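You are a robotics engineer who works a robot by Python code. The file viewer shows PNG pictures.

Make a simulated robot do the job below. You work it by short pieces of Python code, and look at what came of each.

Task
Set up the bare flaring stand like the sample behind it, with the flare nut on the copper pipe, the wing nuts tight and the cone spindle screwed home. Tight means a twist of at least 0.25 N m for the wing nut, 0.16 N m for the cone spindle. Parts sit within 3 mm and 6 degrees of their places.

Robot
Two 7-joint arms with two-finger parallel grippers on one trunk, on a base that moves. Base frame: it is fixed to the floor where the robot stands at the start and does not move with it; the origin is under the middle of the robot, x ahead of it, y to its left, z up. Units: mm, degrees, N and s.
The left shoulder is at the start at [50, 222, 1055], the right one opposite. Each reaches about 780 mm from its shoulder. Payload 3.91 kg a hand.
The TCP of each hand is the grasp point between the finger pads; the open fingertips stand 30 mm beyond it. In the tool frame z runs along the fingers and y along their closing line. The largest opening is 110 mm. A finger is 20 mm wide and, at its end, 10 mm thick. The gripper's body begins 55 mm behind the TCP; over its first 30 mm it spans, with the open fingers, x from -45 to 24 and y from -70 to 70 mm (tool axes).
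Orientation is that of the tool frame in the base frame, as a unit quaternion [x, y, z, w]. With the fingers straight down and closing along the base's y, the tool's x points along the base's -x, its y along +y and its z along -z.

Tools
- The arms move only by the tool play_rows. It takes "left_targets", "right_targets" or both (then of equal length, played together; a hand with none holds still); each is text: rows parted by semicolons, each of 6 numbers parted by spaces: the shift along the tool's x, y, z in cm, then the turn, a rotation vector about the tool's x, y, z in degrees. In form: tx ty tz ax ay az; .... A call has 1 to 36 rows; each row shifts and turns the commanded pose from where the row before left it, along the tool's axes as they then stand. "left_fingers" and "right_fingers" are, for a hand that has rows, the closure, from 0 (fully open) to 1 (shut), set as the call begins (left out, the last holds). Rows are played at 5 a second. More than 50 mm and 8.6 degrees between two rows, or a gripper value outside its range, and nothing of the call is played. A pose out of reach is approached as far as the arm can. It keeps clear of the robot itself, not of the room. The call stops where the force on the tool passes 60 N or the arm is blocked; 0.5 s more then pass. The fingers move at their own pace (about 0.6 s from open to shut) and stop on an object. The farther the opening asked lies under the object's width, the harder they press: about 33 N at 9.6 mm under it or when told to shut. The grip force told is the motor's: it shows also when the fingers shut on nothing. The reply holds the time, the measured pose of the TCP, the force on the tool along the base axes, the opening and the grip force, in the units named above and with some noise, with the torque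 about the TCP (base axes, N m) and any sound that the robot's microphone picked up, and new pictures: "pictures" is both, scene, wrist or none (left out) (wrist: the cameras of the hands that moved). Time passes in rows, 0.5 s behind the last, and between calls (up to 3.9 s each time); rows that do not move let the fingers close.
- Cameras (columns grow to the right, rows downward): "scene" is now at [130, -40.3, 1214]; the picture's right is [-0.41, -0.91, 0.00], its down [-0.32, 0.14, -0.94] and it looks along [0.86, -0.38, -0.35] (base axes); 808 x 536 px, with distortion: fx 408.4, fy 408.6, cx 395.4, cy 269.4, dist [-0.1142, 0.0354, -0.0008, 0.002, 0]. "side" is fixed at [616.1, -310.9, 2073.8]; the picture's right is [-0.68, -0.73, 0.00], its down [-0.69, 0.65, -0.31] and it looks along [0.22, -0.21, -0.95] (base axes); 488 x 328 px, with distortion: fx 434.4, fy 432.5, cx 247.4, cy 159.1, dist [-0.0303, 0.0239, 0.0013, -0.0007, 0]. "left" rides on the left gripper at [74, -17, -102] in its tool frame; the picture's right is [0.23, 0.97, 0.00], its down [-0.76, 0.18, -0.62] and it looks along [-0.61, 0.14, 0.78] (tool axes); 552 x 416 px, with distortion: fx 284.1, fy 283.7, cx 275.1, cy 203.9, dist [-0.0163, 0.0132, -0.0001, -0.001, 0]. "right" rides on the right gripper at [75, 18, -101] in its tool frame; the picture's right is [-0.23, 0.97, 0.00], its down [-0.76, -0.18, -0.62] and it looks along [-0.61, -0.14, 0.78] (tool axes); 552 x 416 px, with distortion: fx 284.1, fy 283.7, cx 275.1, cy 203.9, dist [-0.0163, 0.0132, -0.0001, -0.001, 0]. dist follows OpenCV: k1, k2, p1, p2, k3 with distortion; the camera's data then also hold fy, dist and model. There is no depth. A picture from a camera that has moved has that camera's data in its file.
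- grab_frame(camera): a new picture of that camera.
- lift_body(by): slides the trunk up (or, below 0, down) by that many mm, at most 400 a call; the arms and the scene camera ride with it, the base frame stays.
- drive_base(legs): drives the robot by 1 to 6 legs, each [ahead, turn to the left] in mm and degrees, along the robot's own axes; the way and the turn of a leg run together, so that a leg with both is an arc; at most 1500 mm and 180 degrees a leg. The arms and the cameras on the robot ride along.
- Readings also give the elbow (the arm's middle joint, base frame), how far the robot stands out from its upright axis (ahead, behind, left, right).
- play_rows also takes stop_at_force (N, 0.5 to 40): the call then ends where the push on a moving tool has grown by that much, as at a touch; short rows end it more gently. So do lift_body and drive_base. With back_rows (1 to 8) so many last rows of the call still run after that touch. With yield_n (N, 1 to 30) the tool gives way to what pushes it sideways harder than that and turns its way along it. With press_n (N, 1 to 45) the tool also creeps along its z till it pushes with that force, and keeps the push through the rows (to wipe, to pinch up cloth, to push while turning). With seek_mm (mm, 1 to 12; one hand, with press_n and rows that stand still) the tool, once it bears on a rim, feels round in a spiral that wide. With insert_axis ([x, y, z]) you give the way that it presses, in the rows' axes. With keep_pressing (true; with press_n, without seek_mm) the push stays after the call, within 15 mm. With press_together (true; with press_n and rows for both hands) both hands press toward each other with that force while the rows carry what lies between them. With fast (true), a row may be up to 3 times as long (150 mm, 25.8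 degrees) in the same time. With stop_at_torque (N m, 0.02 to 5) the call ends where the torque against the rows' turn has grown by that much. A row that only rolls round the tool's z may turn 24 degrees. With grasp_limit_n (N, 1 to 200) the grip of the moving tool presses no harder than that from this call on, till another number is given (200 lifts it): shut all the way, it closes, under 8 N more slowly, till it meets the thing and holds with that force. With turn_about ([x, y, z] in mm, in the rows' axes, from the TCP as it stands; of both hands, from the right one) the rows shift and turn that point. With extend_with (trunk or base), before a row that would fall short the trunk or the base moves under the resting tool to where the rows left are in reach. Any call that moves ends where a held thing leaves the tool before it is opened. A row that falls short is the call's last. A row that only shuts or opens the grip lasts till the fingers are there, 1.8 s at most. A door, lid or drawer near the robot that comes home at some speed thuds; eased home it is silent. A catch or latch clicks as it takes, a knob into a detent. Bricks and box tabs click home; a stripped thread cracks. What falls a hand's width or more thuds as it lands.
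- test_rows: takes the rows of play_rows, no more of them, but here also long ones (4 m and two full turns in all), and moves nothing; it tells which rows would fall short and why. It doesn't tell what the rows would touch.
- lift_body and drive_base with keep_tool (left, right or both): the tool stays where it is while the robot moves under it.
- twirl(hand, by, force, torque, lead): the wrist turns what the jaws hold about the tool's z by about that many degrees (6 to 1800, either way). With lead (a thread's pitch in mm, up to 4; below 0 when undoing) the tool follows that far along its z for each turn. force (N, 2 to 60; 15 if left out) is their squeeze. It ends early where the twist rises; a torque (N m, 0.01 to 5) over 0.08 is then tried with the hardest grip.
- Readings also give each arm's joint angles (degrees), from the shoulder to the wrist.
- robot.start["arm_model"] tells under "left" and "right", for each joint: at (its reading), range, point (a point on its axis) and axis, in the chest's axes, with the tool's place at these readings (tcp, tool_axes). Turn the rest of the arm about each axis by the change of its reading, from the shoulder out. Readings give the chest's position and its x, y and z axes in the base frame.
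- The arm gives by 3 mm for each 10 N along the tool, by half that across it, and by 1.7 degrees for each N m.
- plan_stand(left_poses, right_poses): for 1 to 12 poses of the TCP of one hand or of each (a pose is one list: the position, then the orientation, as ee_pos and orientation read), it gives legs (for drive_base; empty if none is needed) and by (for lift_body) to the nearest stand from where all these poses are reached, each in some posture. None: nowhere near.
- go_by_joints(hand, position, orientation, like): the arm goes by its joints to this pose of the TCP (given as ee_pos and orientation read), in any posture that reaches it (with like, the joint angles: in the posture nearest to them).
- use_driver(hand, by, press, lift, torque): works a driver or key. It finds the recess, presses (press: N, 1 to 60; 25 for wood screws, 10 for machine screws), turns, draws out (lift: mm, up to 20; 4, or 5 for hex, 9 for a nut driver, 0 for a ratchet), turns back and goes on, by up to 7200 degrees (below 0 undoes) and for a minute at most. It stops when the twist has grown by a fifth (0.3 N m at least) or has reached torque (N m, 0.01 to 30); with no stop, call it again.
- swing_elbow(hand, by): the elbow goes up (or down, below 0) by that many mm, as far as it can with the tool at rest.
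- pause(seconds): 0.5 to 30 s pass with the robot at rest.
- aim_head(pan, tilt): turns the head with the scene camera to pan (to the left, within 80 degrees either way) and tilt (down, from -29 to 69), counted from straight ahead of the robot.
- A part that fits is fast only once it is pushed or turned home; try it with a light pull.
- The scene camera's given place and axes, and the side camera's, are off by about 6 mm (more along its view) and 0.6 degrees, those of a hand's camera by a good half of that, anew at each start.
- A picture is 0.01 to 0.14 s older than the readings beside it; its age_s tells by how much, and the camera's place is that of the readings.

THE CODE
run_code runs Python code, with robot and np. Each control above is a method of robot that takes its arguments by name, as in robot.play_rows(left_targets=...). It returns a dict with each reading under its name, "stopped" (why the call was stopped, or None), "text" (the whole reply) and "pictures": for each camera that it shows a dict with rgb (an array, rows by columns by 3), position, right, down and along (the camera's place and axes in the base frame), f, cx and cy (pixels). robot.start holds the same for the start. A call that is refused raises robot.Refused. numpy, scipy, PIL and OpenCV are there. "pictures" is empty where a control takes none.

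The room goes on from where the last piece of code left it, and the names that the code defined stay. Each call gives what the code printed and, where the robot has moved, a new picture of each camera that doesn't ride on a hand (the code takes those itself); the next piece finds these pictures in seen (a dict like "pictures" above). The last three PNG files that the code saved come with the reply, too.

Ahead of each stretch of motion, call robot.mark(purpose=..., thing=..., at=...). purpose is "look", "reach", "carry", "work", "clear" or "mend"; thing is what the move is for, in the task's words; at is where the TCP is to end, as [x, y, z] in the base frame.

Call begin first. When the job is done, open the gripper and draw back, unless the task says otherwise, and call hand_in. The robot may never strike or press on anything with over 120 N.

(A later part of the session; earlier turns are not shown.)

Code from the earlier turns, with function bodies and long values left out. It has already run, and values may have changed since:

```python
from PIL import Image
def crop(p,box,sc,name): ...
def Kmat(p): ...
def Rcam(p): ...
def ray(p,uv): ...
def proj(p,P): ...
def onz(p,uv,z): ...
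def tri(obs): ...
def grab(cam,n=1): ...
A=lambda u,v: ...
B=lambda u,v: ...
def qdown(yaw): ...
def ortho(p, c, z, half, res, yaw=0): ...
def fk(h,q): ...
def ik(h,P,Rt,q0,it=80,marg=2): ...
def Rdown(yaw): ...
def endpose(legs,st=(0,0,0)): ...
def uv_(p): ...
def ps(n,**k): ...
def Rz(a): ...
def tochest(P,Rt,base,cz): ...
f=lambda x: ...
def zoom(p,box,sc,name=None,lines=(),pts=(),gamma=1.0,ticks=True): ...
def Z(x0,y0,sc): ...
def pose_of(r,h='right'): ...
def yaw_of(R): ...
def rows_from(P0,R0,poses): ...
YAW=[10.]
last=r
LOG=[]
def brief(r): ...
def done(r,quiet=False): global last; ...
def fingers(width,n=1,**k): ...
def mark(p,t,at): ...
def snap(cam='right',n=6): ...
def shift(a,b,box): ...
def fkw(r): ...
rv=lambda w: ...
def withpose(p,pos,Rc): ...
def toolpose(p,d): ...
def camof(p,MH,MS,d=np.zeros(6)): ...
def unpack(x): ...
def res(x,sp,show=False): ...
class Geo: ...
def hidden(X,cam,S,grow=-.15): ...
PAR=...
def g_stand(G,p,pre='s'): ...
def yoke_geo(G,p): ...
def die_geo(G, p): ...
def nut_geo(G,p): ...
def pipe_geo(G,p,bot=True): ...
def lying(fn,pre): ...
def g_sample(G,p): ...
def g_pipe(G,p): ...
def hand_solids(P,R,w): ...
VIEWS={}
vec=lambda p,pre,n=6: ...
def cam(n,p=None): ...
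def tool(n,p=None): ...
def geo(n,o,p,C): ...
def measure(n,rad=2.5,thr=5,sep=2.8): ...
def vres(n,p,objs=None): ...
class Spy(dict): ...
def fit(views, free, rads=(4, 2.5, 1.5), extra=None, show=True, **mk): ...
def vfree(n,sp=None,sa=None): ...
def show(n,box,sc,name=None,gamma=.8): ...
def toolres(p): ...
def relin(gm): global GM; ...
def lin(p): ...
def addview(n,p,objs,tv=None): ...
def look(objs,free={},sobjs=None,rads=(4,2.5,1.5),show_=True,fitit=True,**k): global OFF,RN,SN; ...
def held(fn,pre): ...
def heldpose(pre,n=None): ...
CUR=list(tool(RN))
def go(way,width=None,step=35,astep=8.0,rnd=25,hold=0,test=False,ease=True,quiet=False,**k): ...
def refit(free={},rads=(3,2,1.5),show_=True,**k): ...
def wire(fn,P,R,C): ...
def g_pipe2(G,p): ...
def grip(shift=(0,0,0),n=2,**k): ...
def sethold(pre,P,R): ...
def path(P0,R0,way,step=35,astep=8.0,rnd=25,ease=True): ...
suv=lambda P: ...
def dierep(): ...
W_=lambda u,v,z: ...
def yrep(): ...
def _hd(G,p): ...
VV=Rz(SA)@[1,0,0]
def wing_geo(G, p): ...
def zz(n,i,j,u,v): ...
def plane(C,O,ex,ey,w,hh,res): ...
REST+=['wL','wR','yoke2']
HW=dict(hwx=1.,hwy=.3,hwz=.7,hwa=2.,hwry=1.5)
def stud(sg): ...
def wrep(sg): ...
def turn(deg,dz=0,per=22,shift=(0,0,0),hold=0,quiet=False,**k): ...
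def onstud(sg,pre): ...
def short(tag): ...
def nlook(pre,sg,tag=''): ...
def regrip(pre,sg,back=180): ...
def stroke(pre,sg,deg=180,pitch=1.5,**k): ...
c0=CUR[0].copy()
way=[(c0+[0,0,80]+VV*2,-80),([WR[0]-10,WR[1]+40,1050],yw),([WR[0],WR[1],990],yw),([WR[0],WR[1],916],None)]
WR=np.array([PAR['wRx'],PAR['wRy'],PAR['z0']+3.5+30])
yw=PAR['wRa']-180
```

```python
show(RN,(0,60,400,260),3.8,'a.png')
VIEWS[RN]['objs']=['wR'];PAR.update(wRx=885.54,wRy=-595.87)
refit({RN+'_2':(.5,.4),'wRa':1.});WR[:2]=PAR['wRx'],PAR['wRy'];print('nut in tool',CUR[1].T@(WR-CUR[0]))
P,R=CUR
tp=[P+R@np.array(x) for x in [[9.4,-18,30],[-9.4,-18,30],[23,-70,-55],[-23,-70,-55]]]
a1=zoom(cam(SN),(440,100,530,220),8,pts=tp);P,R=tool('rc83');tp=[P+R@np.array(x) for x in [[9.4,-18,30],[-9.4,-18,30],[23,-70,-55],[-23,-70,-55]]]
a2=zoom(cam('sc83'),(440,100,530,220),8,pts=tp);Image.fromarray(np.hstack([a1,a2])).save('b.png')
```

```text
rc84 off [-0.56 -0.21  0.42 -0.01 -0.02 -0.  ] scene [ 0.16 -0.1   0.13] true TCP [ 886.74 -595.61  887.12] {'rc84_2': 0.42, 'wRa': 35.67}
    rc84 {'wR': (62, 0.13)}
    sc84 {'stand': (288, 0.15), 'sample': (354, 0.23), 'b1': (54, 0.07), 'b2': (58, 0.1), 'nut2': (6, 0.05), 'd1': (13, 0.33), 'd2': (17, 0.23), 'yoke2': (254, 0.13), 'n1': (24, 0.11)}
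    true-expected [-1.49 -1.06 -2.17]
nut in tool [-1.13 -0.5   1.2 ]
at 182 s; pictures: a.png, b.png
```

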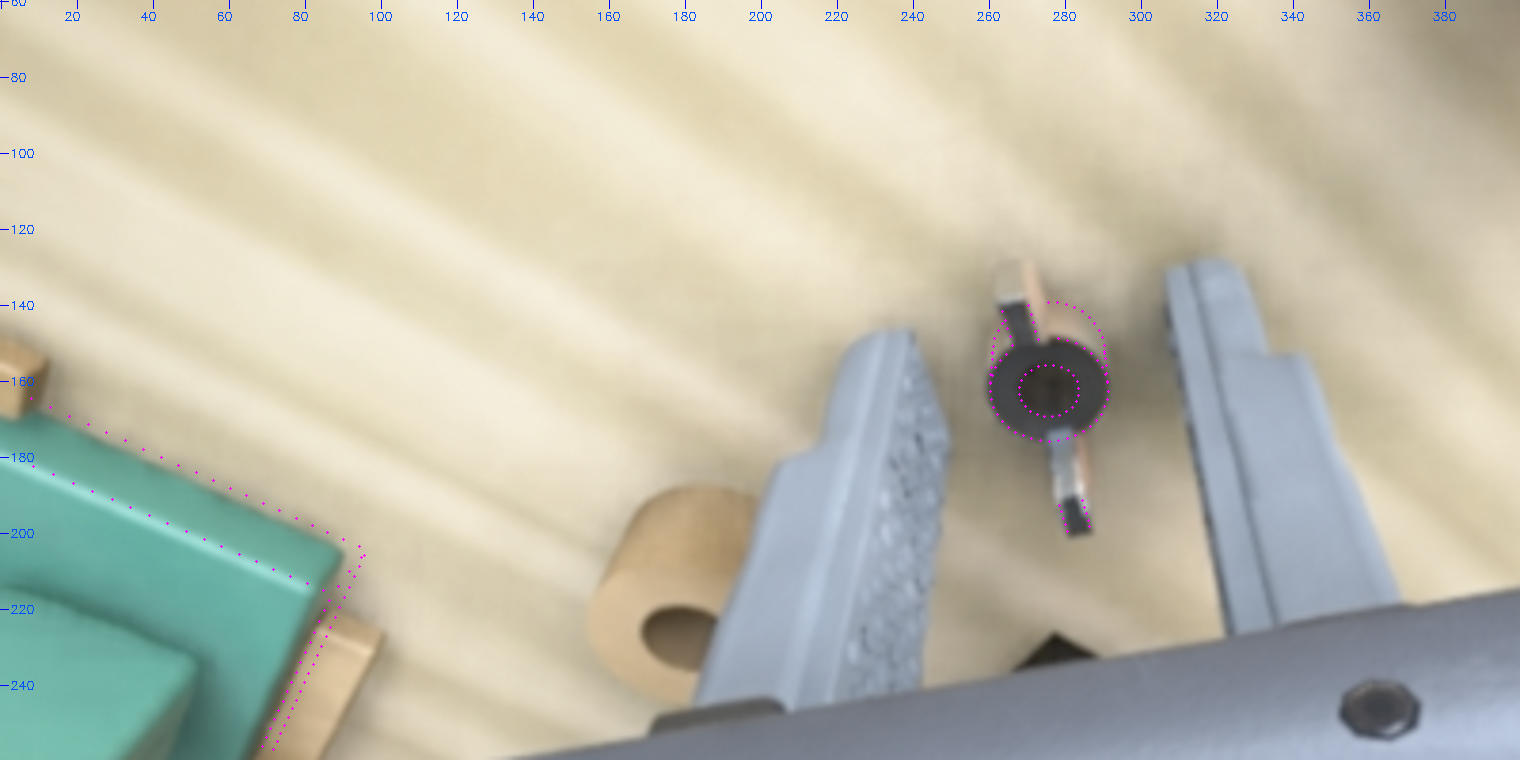

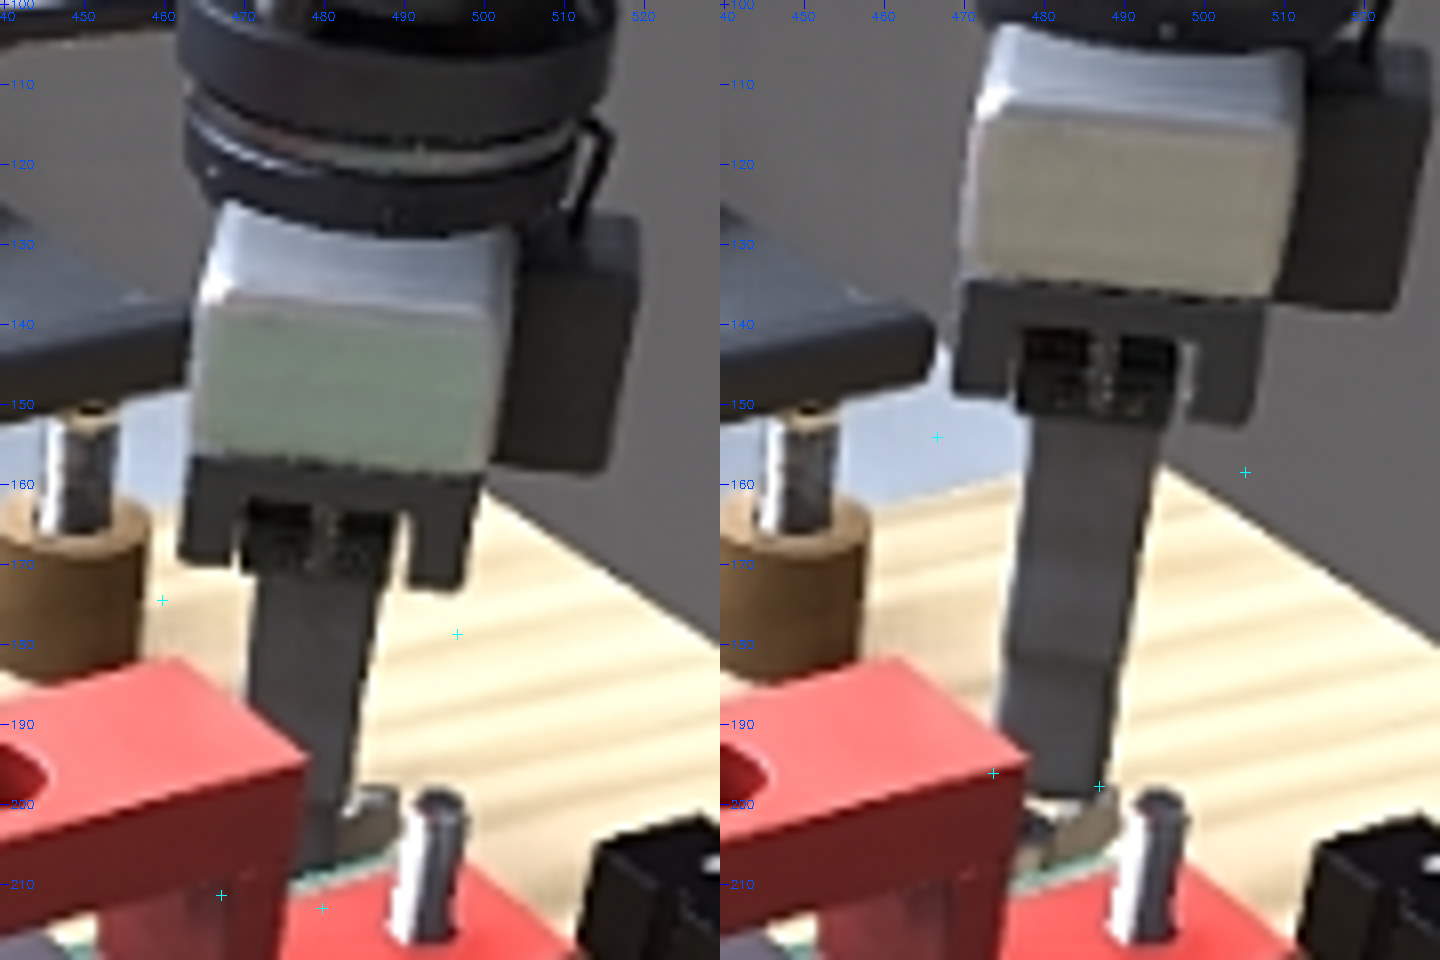

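```python
grip((WR-CUR[0])*.95,n=3)
assert 14<last['right_grip_width']<19
sethold('hw',[PAR['wRx'],PAR['wRy'],PAR['z0']],Rz(PAR['wRa']));REST.remove('wR')
look(['hwing'],HW,sobjs=REST);CUR[0]=WR.copy()
way=[(WR+[0,0,40],None),(WR+[-10,10,140],yw+45),(W_(0,-76,1045),-15),(W_(0,-72,1010),None)]
go(way+[(W_(0,-72,985),None)],step=30,rnd=30,test=True)
mark('carry','wing nut',W_(0,-72,986))
go(way,step=30,rnd=30,hold=1)
look(REST+['hwing'],{**{k:v*.6 for k,v in HW.items()},'hwry':2.,'sx':.2,'sy':.2});wrep(-1)
show(RN,(150,40,400,220),5,'a.png');show(SN,(430,130,560,260),8,'b.png');
```

```text
t 183.1 P [ 886.8 -595.2  884.5] yaw -144.36 tilt [ 0.07 -0.22] F [-0.1, 0.4, 0.4] T [-0.03, 0.03, 0.0] w 15.9 gf 33.2 
   q [24.1, 101.1, -31.5, 90.3, -80.1, 83.0, -30.7] chest [458.6, -101.8, 1055.8] stop None
   | right_mean force: [-0.32, -0.2, 0.46]
   | right joints allow a turn about the tool's z of: [240.0, -140.0]
rc85 off [ 0.  0.  0. -0.  0. -0.] scene [ 0.18 -0.06  0.15] true TCP [ 886.8 -595.2  884.5] {'hwx': -0.77, 'hwy': 0.06, 'hwz': 33.36, 'hwa': -180.35, 'hwry': 0.05}
    rc85 {'hwing': (46, 0.05)}
    sc85 {'stand': (286, 0.15), 'sample': (354, 0.21), 'b1': (54, 0.08), 'b2': (58, 0.09), 'nut2': (6, 0.08), 'd1': (13, 0.38), 'd2': (17, 0.16), 'yoke2': (254, 0.13), 'n1': (24, 0.13)}
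    true-expected [ 1.2   0.66 -1.47]
24 every row is in reach
t 188.1 P [ 775.1 -475.8 1008.6] yaw -14.82 tilt [-0.24 -0.08] F [-0.1, -0.3, -0.5] T [-0.01, -0.02, -0.02] w 15.9 gf 32.9 
   q [46.1, 119.0, -29.2, 122.7, -62.2, 95.9, -138.6] chest [459.4, -102.7, 1054.5] stop None
   | right joints allow a turn about the tool's z of: [330.0, -40.0]
rc86 off [ 0.31  0.58  0.2   0.09 -0.06 -0.07] scene [-0.07 -0.07  0.05] true TCP [ 775.41 -475.22 1008.8 ] {'hwx': -0.98, 'hwy': -0.02, 'hwz': 33.38, 'hwa': -180.36, 'hwry': -0.75, 'sx': 792.72, 'sy': -404.35}
    rc86 {'stand': (170, 0.37), 'sample': (33, 0.14), 'b1': (73, 0.12), 'b2': (56, 0.13), 'd1': (12, 0.35), 'd2': (16, 0.56), 'yoke2': (263, 0.18), 'n1': (37, 0.32), 'hwing': (51, 0.12)}
    sc86 {'stand': (288, 0.15), 'sample': (350, 0.22), 'b1': (57, 0.08), 'b2': (60, 0.12), 'nut2': (7, 0.04), 'd1': (13, 0.37), 'd2': (17, 0.3), 'yoke2': (254, 0.14), 'n1': (24, 0.17), 'hwing': (2, 0.4)}
    true-expected [ 1.43 -1.45 -1.2 ]
nut bottom - stud [  2.5   -1.68 975.42] tilt [-0.55  0.18] TCP - stud [   1.67   -1.42 1008.8 ] tool tilt [-0.18  0.01]
at 188 s; pictures: scene, side, a.png, b.png
```

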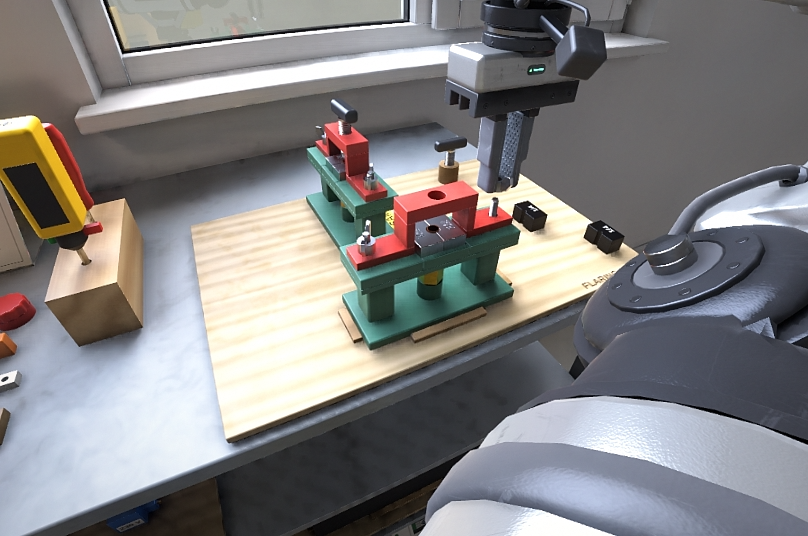

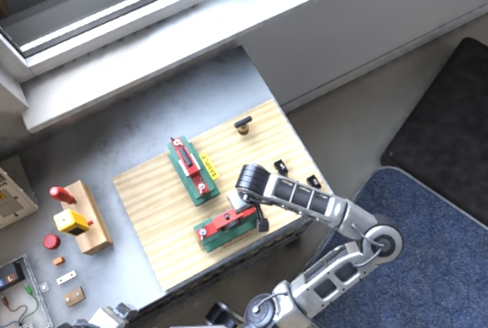

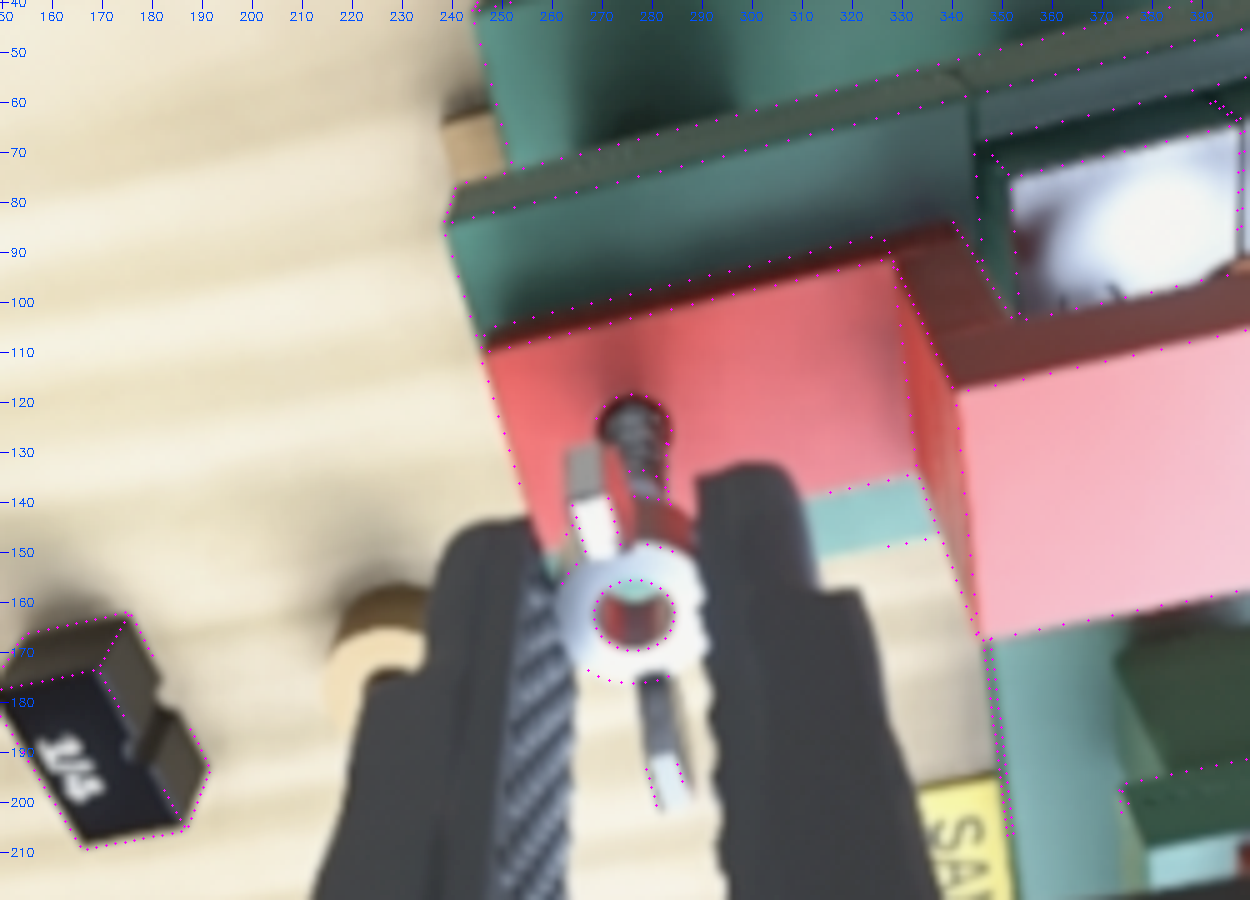

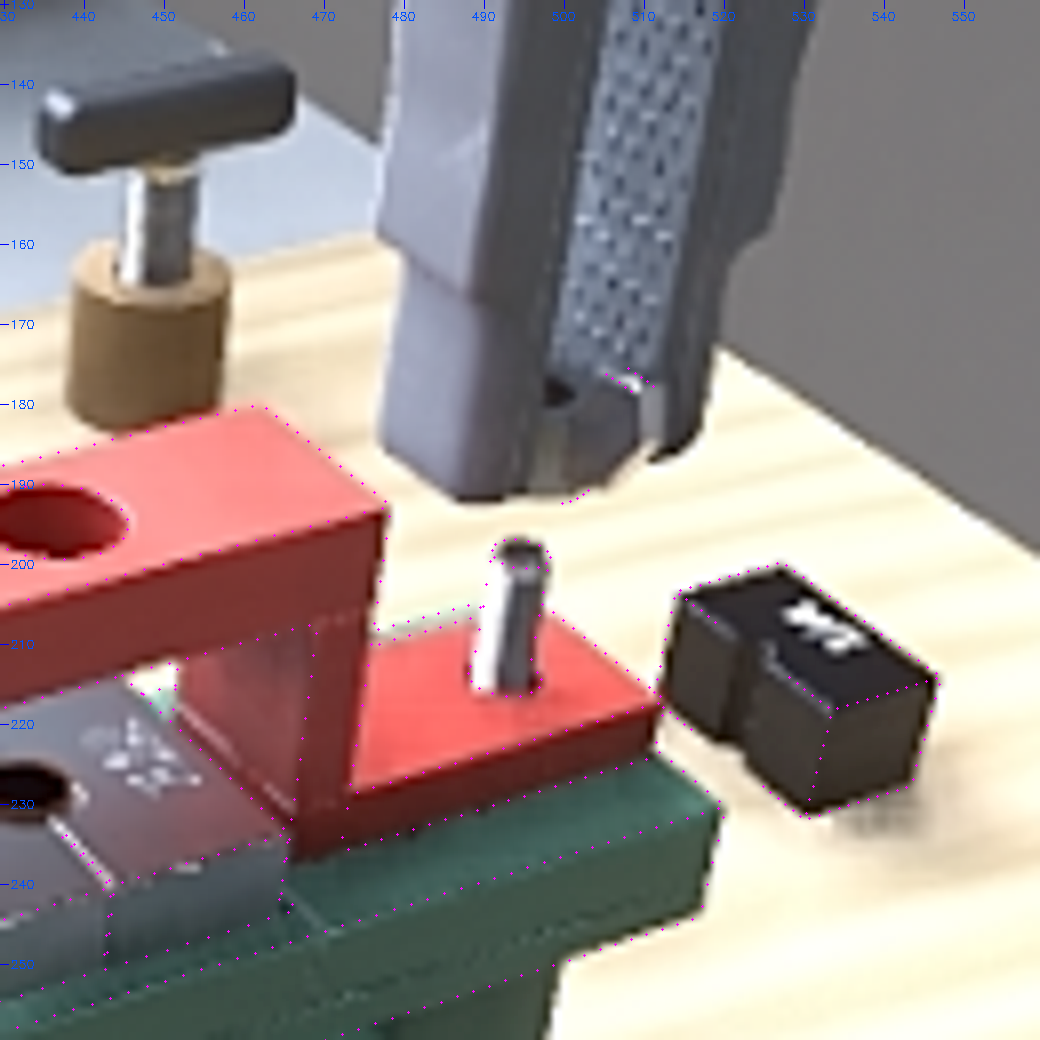

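```python
e_=wrep(-1)
go([(CUR[0]-e_+[0,0,971.5],None),(CUR[0]-e_+[0,0,968],None)],step=2.5,rnd=1,hold=1)
look(REST+['hwing']);e_=wrep(-1)
assert np.hypot(*e_[:2])<2
c0=CUR[0]-e_
go([(c0+[0,0,e_[2]-.2],None),(c0+[0,0,949],None)],step=1.2,rnd=.2,stop_at_force=4)
look(REST+['hwing']);e_=wrep(-1)
show(RN,(200,100,360,230),7,'a.png');show(SN,(430,130,560,260),8,'b.png');
```

```text
nut bottom - stud [  2.5   -1.68 975.42] tilt [-0.55  0.18] TCP - stud [   1.67   -1.42 1008.8 ] tool tilt [-0.18  0.01]
t 189.2 P [ 773.4 -473.3 1001.8] yaw -14.82 tilt [-0.24 -0.08] F [-0.1, 0.6, -0.7] T [0.02, -0.01, 0.01] w 15.9 gf 33.1 
   q [47.0, 119.5, -31.2, 124.3, -62.7, 94.4, -138.3] chest [459.4, -102.7, 1054.5] stop None
   | right joints allow a turn about the tool's z of: [330.0, -40.0]
rc87 off [-1.12 -0.01 -0.85  0.07 -0.   -0.05] scene [-0.07 -0.08  0.05] true TCP [ 772.28 -473.31 1000.95] {}
    rc87 {'stand': (169, 0.39), 'sample': (12, 0.96), 'b1': (73, 0.17), 'b2': (60, 0.11), 'd1': (13, 0.18), 'd2': (18, 0.4), 'yoke2': (247, 0.17), 'n1': (31, 0.31), 'hwing': (51, 0.13)}
    sc87 {'stand': (283, 0.14), 'sample': (351, 0.22), 'b1': (57, 0.09), 'b2': (60, 0.11), 'nut2': (7, 0.05), 'd1': (13, 0.45), 'd2': (17, 0.37), 'yoke2': (255, 0.14), 'n1': (24, 0.16), 'hwing': (2, 0.44)}
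    true-expected [-0.62  0.23 -0.44]
nut bottom - stud [ -0.66   0.22 967.56] tilt [-0.49  0.2 ] TCP - stud [  -1.46    0.5  1000.95] tool tilt [-0.24 -0.01]
t 192.9 P [ 773.5 -473.6  984.3] yaw -14.93 tilt [0. 0.] F [-0.9, -0.4, -0.3] T [0.01, -0.04, -0.01] w 15.9 gf 33.0 
   q [47.6, 119.6, -34.8, 125.8, -64.7, 91.5, -138.3] chest [459.3, -102.7, 1054.5] stop stopped in row 16 (right hand): the force on the tool changed by as much as was asked; the commanded pose now lies on the row's line, as far along as the tool got
   | right joints allow a turn about the tool's z of: [330.0, -40.0]
   | stopped in row 16 (right hand): the force on the tool changed by as much as was asked; the commanded pose now lies on the row's line, as far along as the tool got
rc88 off [-0.41 -0.17  0.52 -0.09  0.1   0.06] scene [-0.04 -0.07  0.05] true TCP [ 773.09 -473.77  984.82] {}
    rc88 {'stand': (196, 0.37), 'sample': (2, 1.11), 'b1': (74, 0.2), 'b2': (63, 0.1), 'd1': (17, 0.3), 'd2': (20, 0.42), 'yoke2': (239, 0.16), 'hwing': (33, 0.12)}
    sc88 {'stand': (285, 0.13), 'sample': (351, 0.22), 'b1': (51, 0.08), 'b2': (60, 0.11), 'nut2': (7, 0.11), 'd1': (13, 0.41), 'd2': (17, 0.34), 'yoke2': (242, 0.14), 'n1': (24, 0.14), 'hwing': (1, 0.54)}
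    true-expected [ 0.7  -0.16  1.37]
nut bottom - stud [  0.23  -0.29 951.43] tilt [-0.63  0.28] TCP - stud [ -0.65   0.03 984.82] tool tilt [-0.1  -0.09]
at 193 s; pictures: scene, side, a.png, b.png
```

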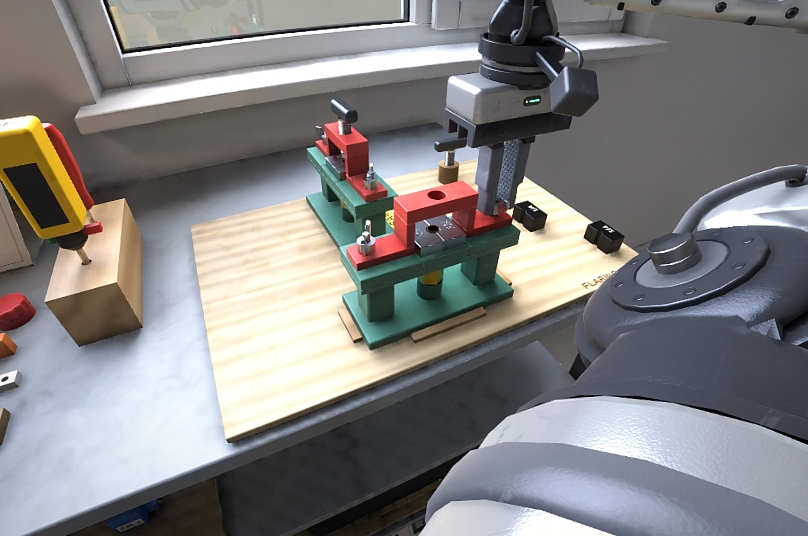

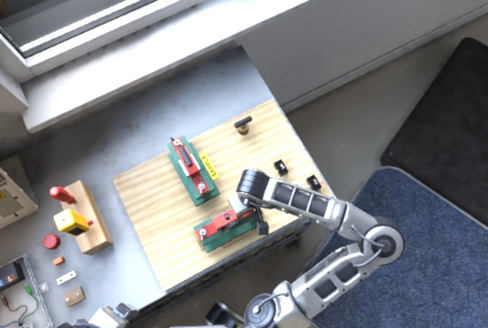

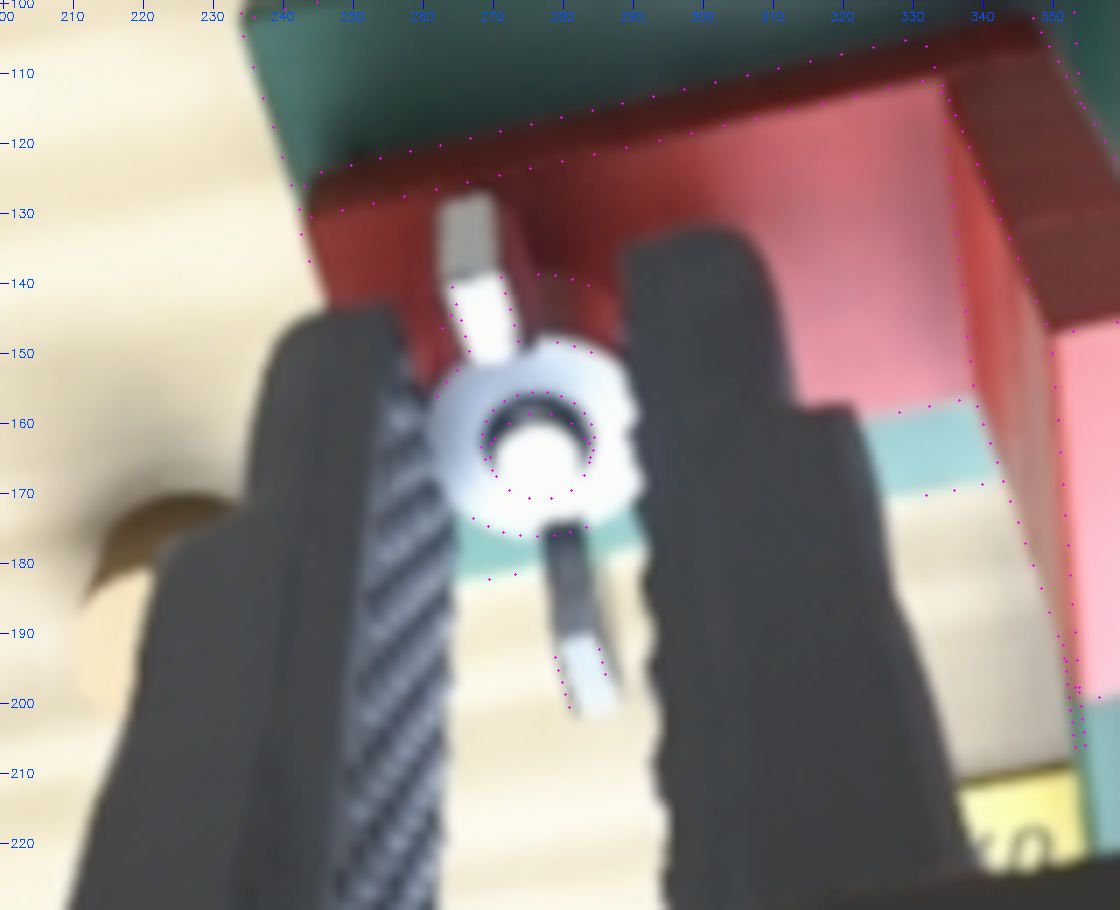

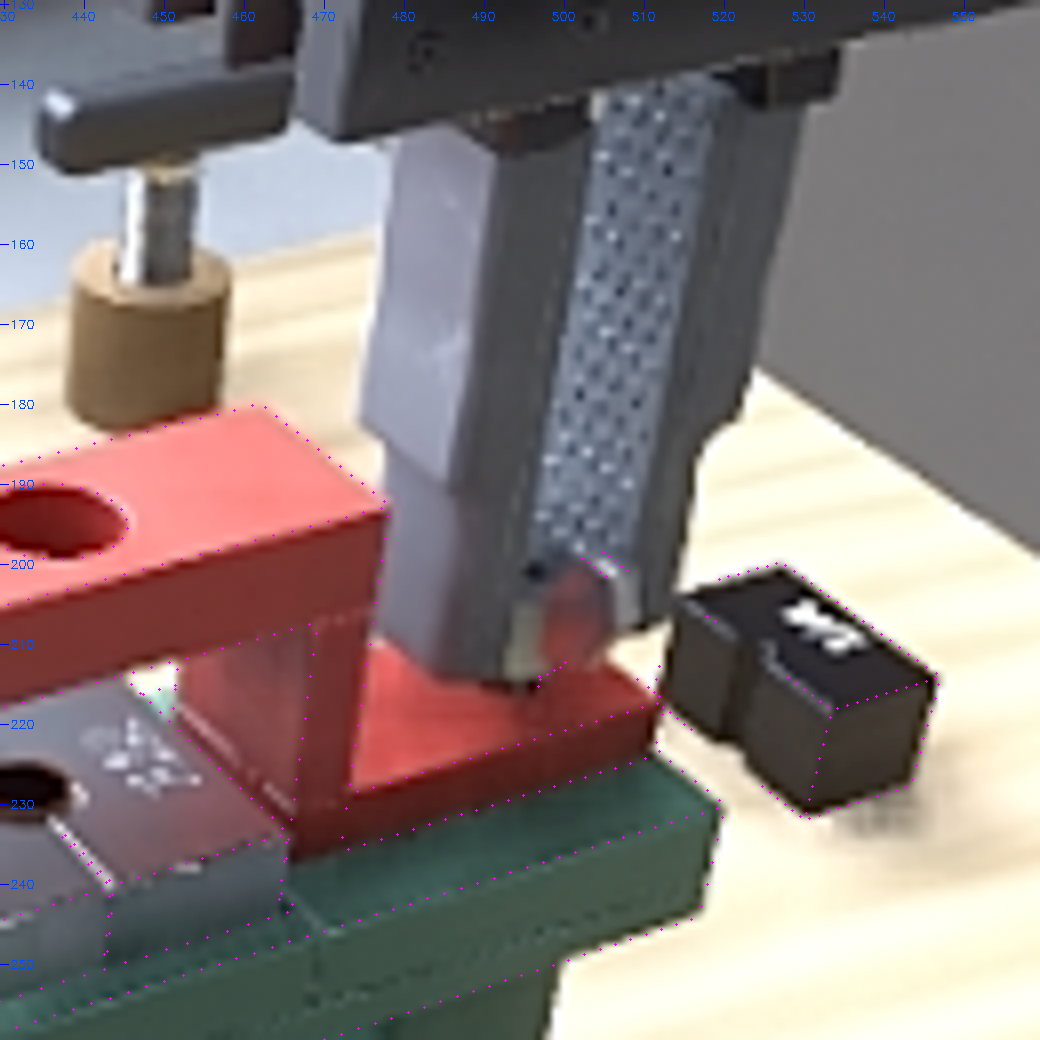

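```python
mark('work','wing nut',CUR[0]-[0,0,5])
a_start=YAW[0]
turn(225,per=20.5,press_n=4,stop_at_torque=.15,turn_about=[-.9,0,0],quiet=True);short('first')
PAR.update(n2z=950.8,n2a=YAW[0]-.4);REST.append('n2')
rel=nlook('n2',-1)
assert not last['stopped'] and abs(rel)<8
for i in range(3):
    regrip('n2',-1)
    rel=stroke('n2',-1,pitch=1.25,per=22.5,stop_at_torque=.17)
    if last['stopped'] or abs(rel)>8 or last['right_ft_torque'][2]>.13: break
print('turned',a_start-PAR['n2a'])
show(RN,(200,100,360,230),7,'a.png');show(SN,(430,130,560,260),8,'b.png');
```

```text
first t 195.7 F [0.9, -1.3, 3.0] T [0.03, 0.04, 0.05] w 15.9 j7 65.9 yaw -240.1  
     nut z 951.01 rel angle -0.1 TCP-stud [ 0.18 -0.37 32.65] res 0.11
back t 199.0 F [-0.4, 0.4, -0.6] T [0.01, 0.01, 0.01] w 26.8 j7 -90.5 yaw -60.0  
    over nut z 950.99 rel angle 0.1 TCP-stud [-0.07  0.28 45.65] res 0.25
    down nut z 951.06 rel angle 1.3 TCP-stud [ 0.   -0.65 34.07] res 0.26
grip t 200.7 F [-0.2, -1.1, 2.5] T [-0.04, 0.02, 0.0] w 15.8 j7 -90.7 yaw -59.7  
    held nut z 951.13 rel angle 1.0 TCP-stud [ 0.43 -0.35 33.92] res 0.19
turn t 202.8 F [-0.6, -0.1, 1.4] T [0.01, 0.01, -0.03] w 15.8 j7 79.2 yaw -239.7  
    turned nut z 950.55 rel angle 0.2 TCP-stud [-0.26  0.69 33.71] res 0.2
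back t 206.1 F [-0.8, -0.9, -0.3] T [-0.04, 0.0, 0.01] w 27.0 j7 -91.1 yaw -59.8  
    over nut z 950.41 rel angle 1.1 TCP-stud [ 1.29 -1.17 47.47] res 0.29
    down nut z 950.25 rel angle 1.8 TCP-stud [-0.08  0.35 34.02] res 0.23
grip t 208.6 F [-0.8, 0.5, -0.7] T [0.0, -0.06, 0.01] w 16.1 j7 -90.9 yaw -59.4  
    held nut z 950.34 rel angle 2.0 TCP-stud [-0.03  0.26 33.66] res 0.26
turn t 210.6 F [1.2, -2.2, -0.1] T [-0.04, -0.04, 0.03] w 16.1 j7 78.5 yaw -240.0  
    turned nut z 949.82 rel angle 0.5 TCP-stud [ 0.17 -0.15 33.32] res 0.2
back t 214.5 F [-0.2, -0.4, -0.1] T [0.02, 0.03, -0.04] w 26.9 j7 -90.2 yaw -59.8  
    over nut z 949.82 rel angle 1.0 TCP-stud [ 0.01  1.51 47.96] res 0.16
    down nut z 949.71 rel angle 1.5 TCP-stud [-0.2  -0.72 34.12] res 0.27
grip t 216.4 F [2.9, 1.9, 2.3] T [0.03, 0.01, -0.01] w 15.6 j7 -91.0 yaw -59.9  
    held nut z 949.81 rel angle 1.2 TCP-stud [ 0.18 -0.45 33.97] res 0.44
turn t 218.4 F [0.8, 0.4, -0.1] T [0.05, -0.04, 0.04] w 15.6 j7 78.5 yaw -239.8  
    turned nut z 949.33 rel angle 1.1 TCP-stud [-0.26  0.84 33.51] res 0.2
turned 763.721200234539
at 218 s; pictures: scene, side, a.png, b.png
```

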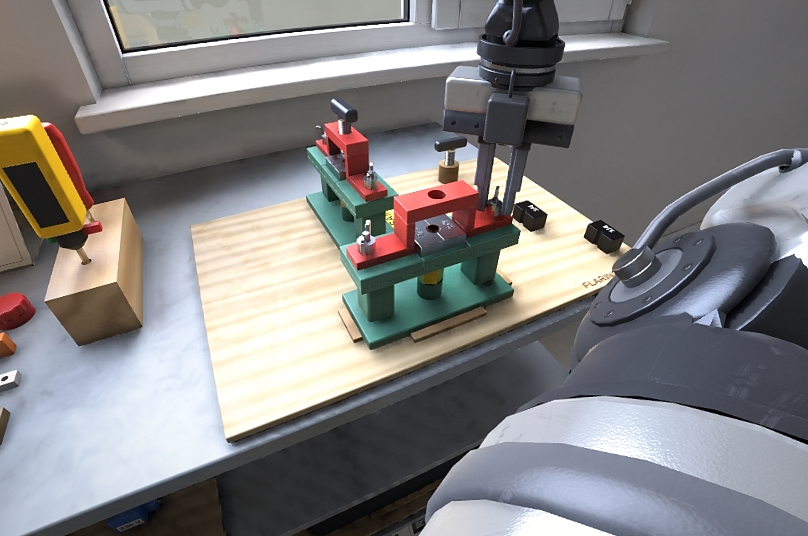

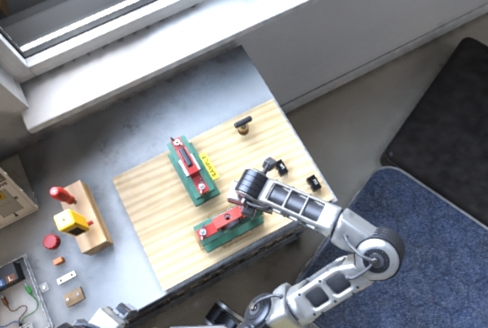

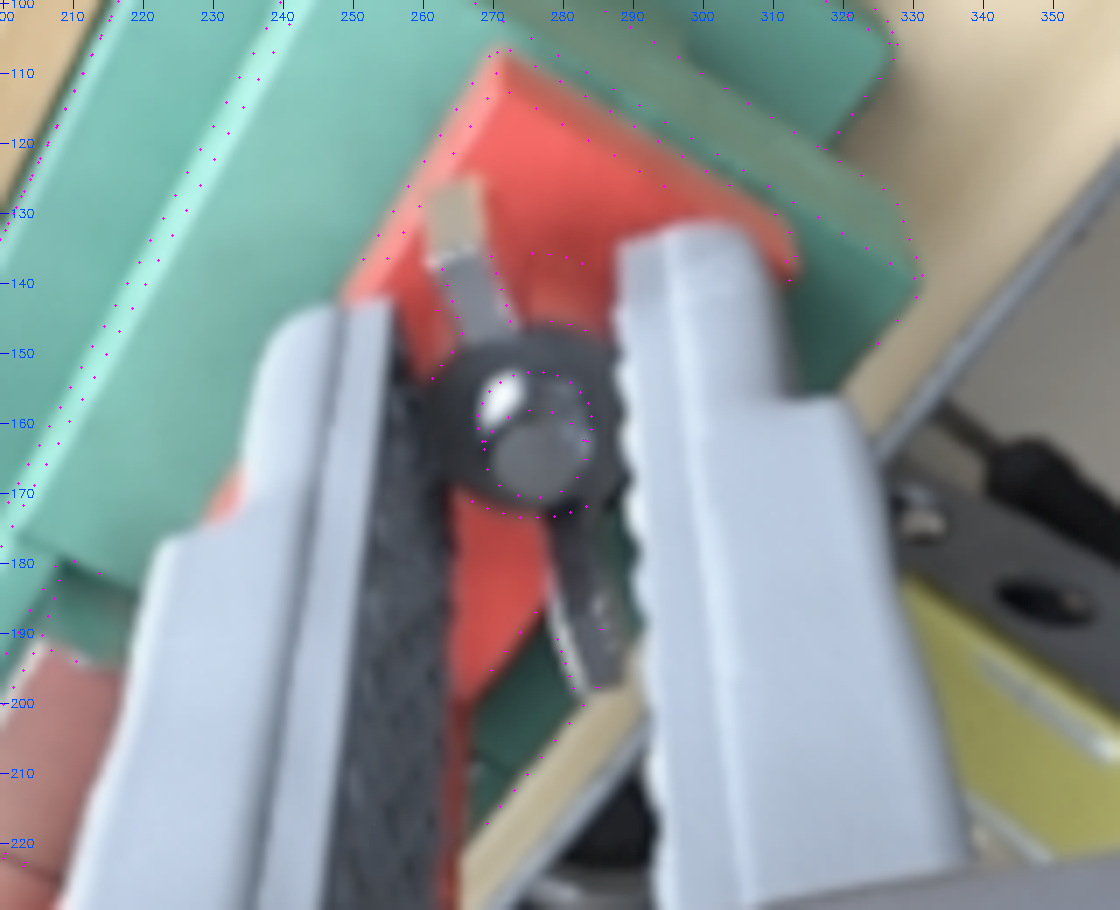

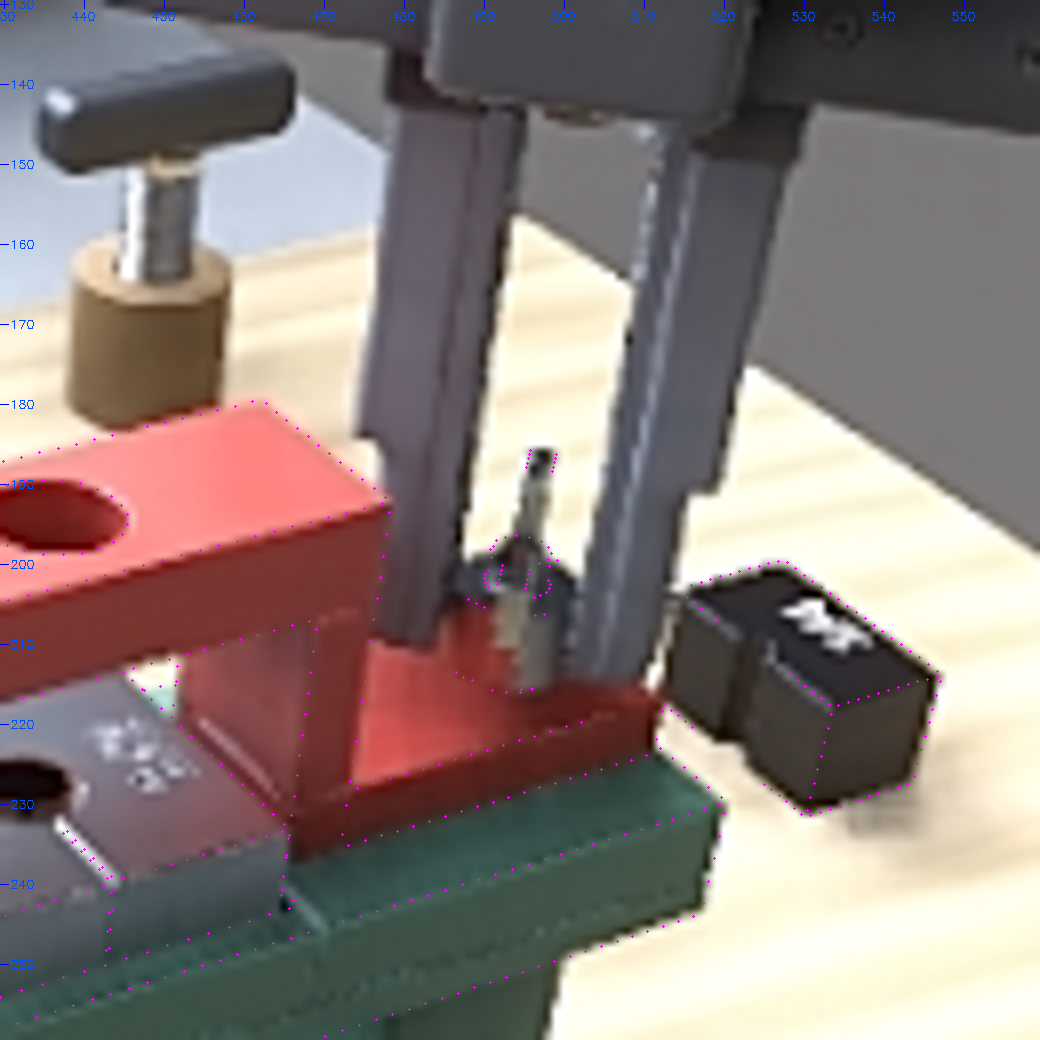

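```python
for i in range(4):
    regrip('n2',-1)
    rel=stroke('n2',-1,deg=180 if i<3 else 205,pitch=1.25,per=22.5 if i<3 else 11,stop_at_torque=.17)
    if last['stopped'] or abs(rel)>8 or last['right_ft_torque'][2]>.13: break
print('turned',a_start-PAR['n2a'])
show(RN,(200,100,360,230),7,'a.png');show(SN,(430,130,560,260),8,'b.png');
```

```text
back t 221.7 F [-0.4, 0.5, -0.2] T [0.02, 0.01, -0.04] w 26.9 j7 -90.6 yaw -59.7  
    over nut z 949.07 rel angle 1.7 TCP-stud [-0.86 -0.84 46.39] res 0.3
    down nut z 949.02 rel angle 2.3 TCP-stud [ 0.78 -0.37 35.38] res 0.14
grip t 223.3 F [-0.9, -2.8, 3.1] T [-0.06, 0.02, 0.01] w 16.1 j7 -90.2 yaw -59.4  
    held nut z 949.06 rel angle 2.7 TCP-stud [ 0.51 -0.44 34.98] res 0.16
turn t 225.5 F [-0.6, -1.0, 3.3] T [-0.04, 0.01, 0.03] w 16.1 j7 78.3 yaw -240.0  
    turned nut z 948.64 rel angle 2.0 TCP-stud [-0.34  0.78 34.42] res 0.17
back t 228.7 F [-0.3, 0.2, 0.4] T [0.03, 0.01, 0.03] w 26.7 j7 -90.0 yaw -59.9  
    over nut z 948.47 rel angle 2.5 TCP-stud [-0.07 -0.48 47.51] res 0.2
    down nut z 948.44 rel angle 2.3 TCP-stud [ 0.12  0.55 33.95] res 0.22
grip t 230.6 F [-4.0, 1.8, 0.0] T [-0.04, 0.02, 0.0] w 15.8 j7 -90.5 yaw -59.8  
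    held nut z 948.59 rel angle 2.5 TCP-stud [-0.02  0.2  33.85] res 0.25
turn t 232.7 F [-0.6, 0.2, 3.2] T [0.01, 0.03, 0.06] w 15.8 j7 78.4 yaw -240.4  
    turned nut z 948.00 rel angle 1.6 TCP-stud [ 0.14 -0.14 33.69] res 0.14
back t 235.9 F [-0.2, 0.4, 0.1] T [-0.01, -0.05, 0.0] w 26.9 j7 -90.2 yaw -60.2  
    over nut z 947.74 rel angle 2.2 TCP-stud [-0.21 -1.37 45.47] res 0.23
    down nut z 947.75 rel angle 2.7 TCP-stud [-0.1   0.7  36.01] res 0.29
grip t 237.3 F [-0.6, -0.4, 2.6] T [-0.01, 0.02, -0.06] w 15.9 j7 -90.0 yaw -59.8  
    held nut z 947.92 rel angle 2.8 TCP-stud [-0.11  0.58 35.  ] res 0.25
turn t 239.3 F [0.6, -2.3, 5.3] T [-0.04, 0.03, 0.04] w 15.9 j7 78.4 yaw -240.1  
    turned nut z 947.33 rel angle 1.4 TCP-stud [ 0.35 -0.24 34.86] res 0.2
back t 243.0 F [0.7, -0.1, 0.2] T [0.0, 0.03, -0.01] w 26.8 j7 -90.5 yaw -60.0  
    over nut z 947.26 rel angle 2.3 TCP-stud [ 0.15  0.58 45.78] res 0.23
    down nut z 947.14 rel angle 2.4 TCP-stud [-0.07 -0.91 33.43] res 0.41
grip t 244.7 F [2.8, -0.6, -0.2] T [-0.01, 0.02, 0.01] w 15.9 j7 -90.6 yaw -59.6  
    held nut z 947.32 rel angle 2.3 TCP-stud [ 0.11 -0.08 33.66] res 0.3
turn t 248.7 F [-0.5, -0.2, 0.4] T [0.05, -0.02, -0.23] w 14.9 j7 72.5 yaw -233.7 stopped in row 18 (right hand): the torque grew by the amount asked; the commanded pose is now the measured one 
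    turned nut z 946.77 rel angle 6.5 TCP-stud [-0.4   1.01 34.34] res 0.19
turned 1472.2458839654992
at 249 s; pictures: scene, side, a.png, b.png
```

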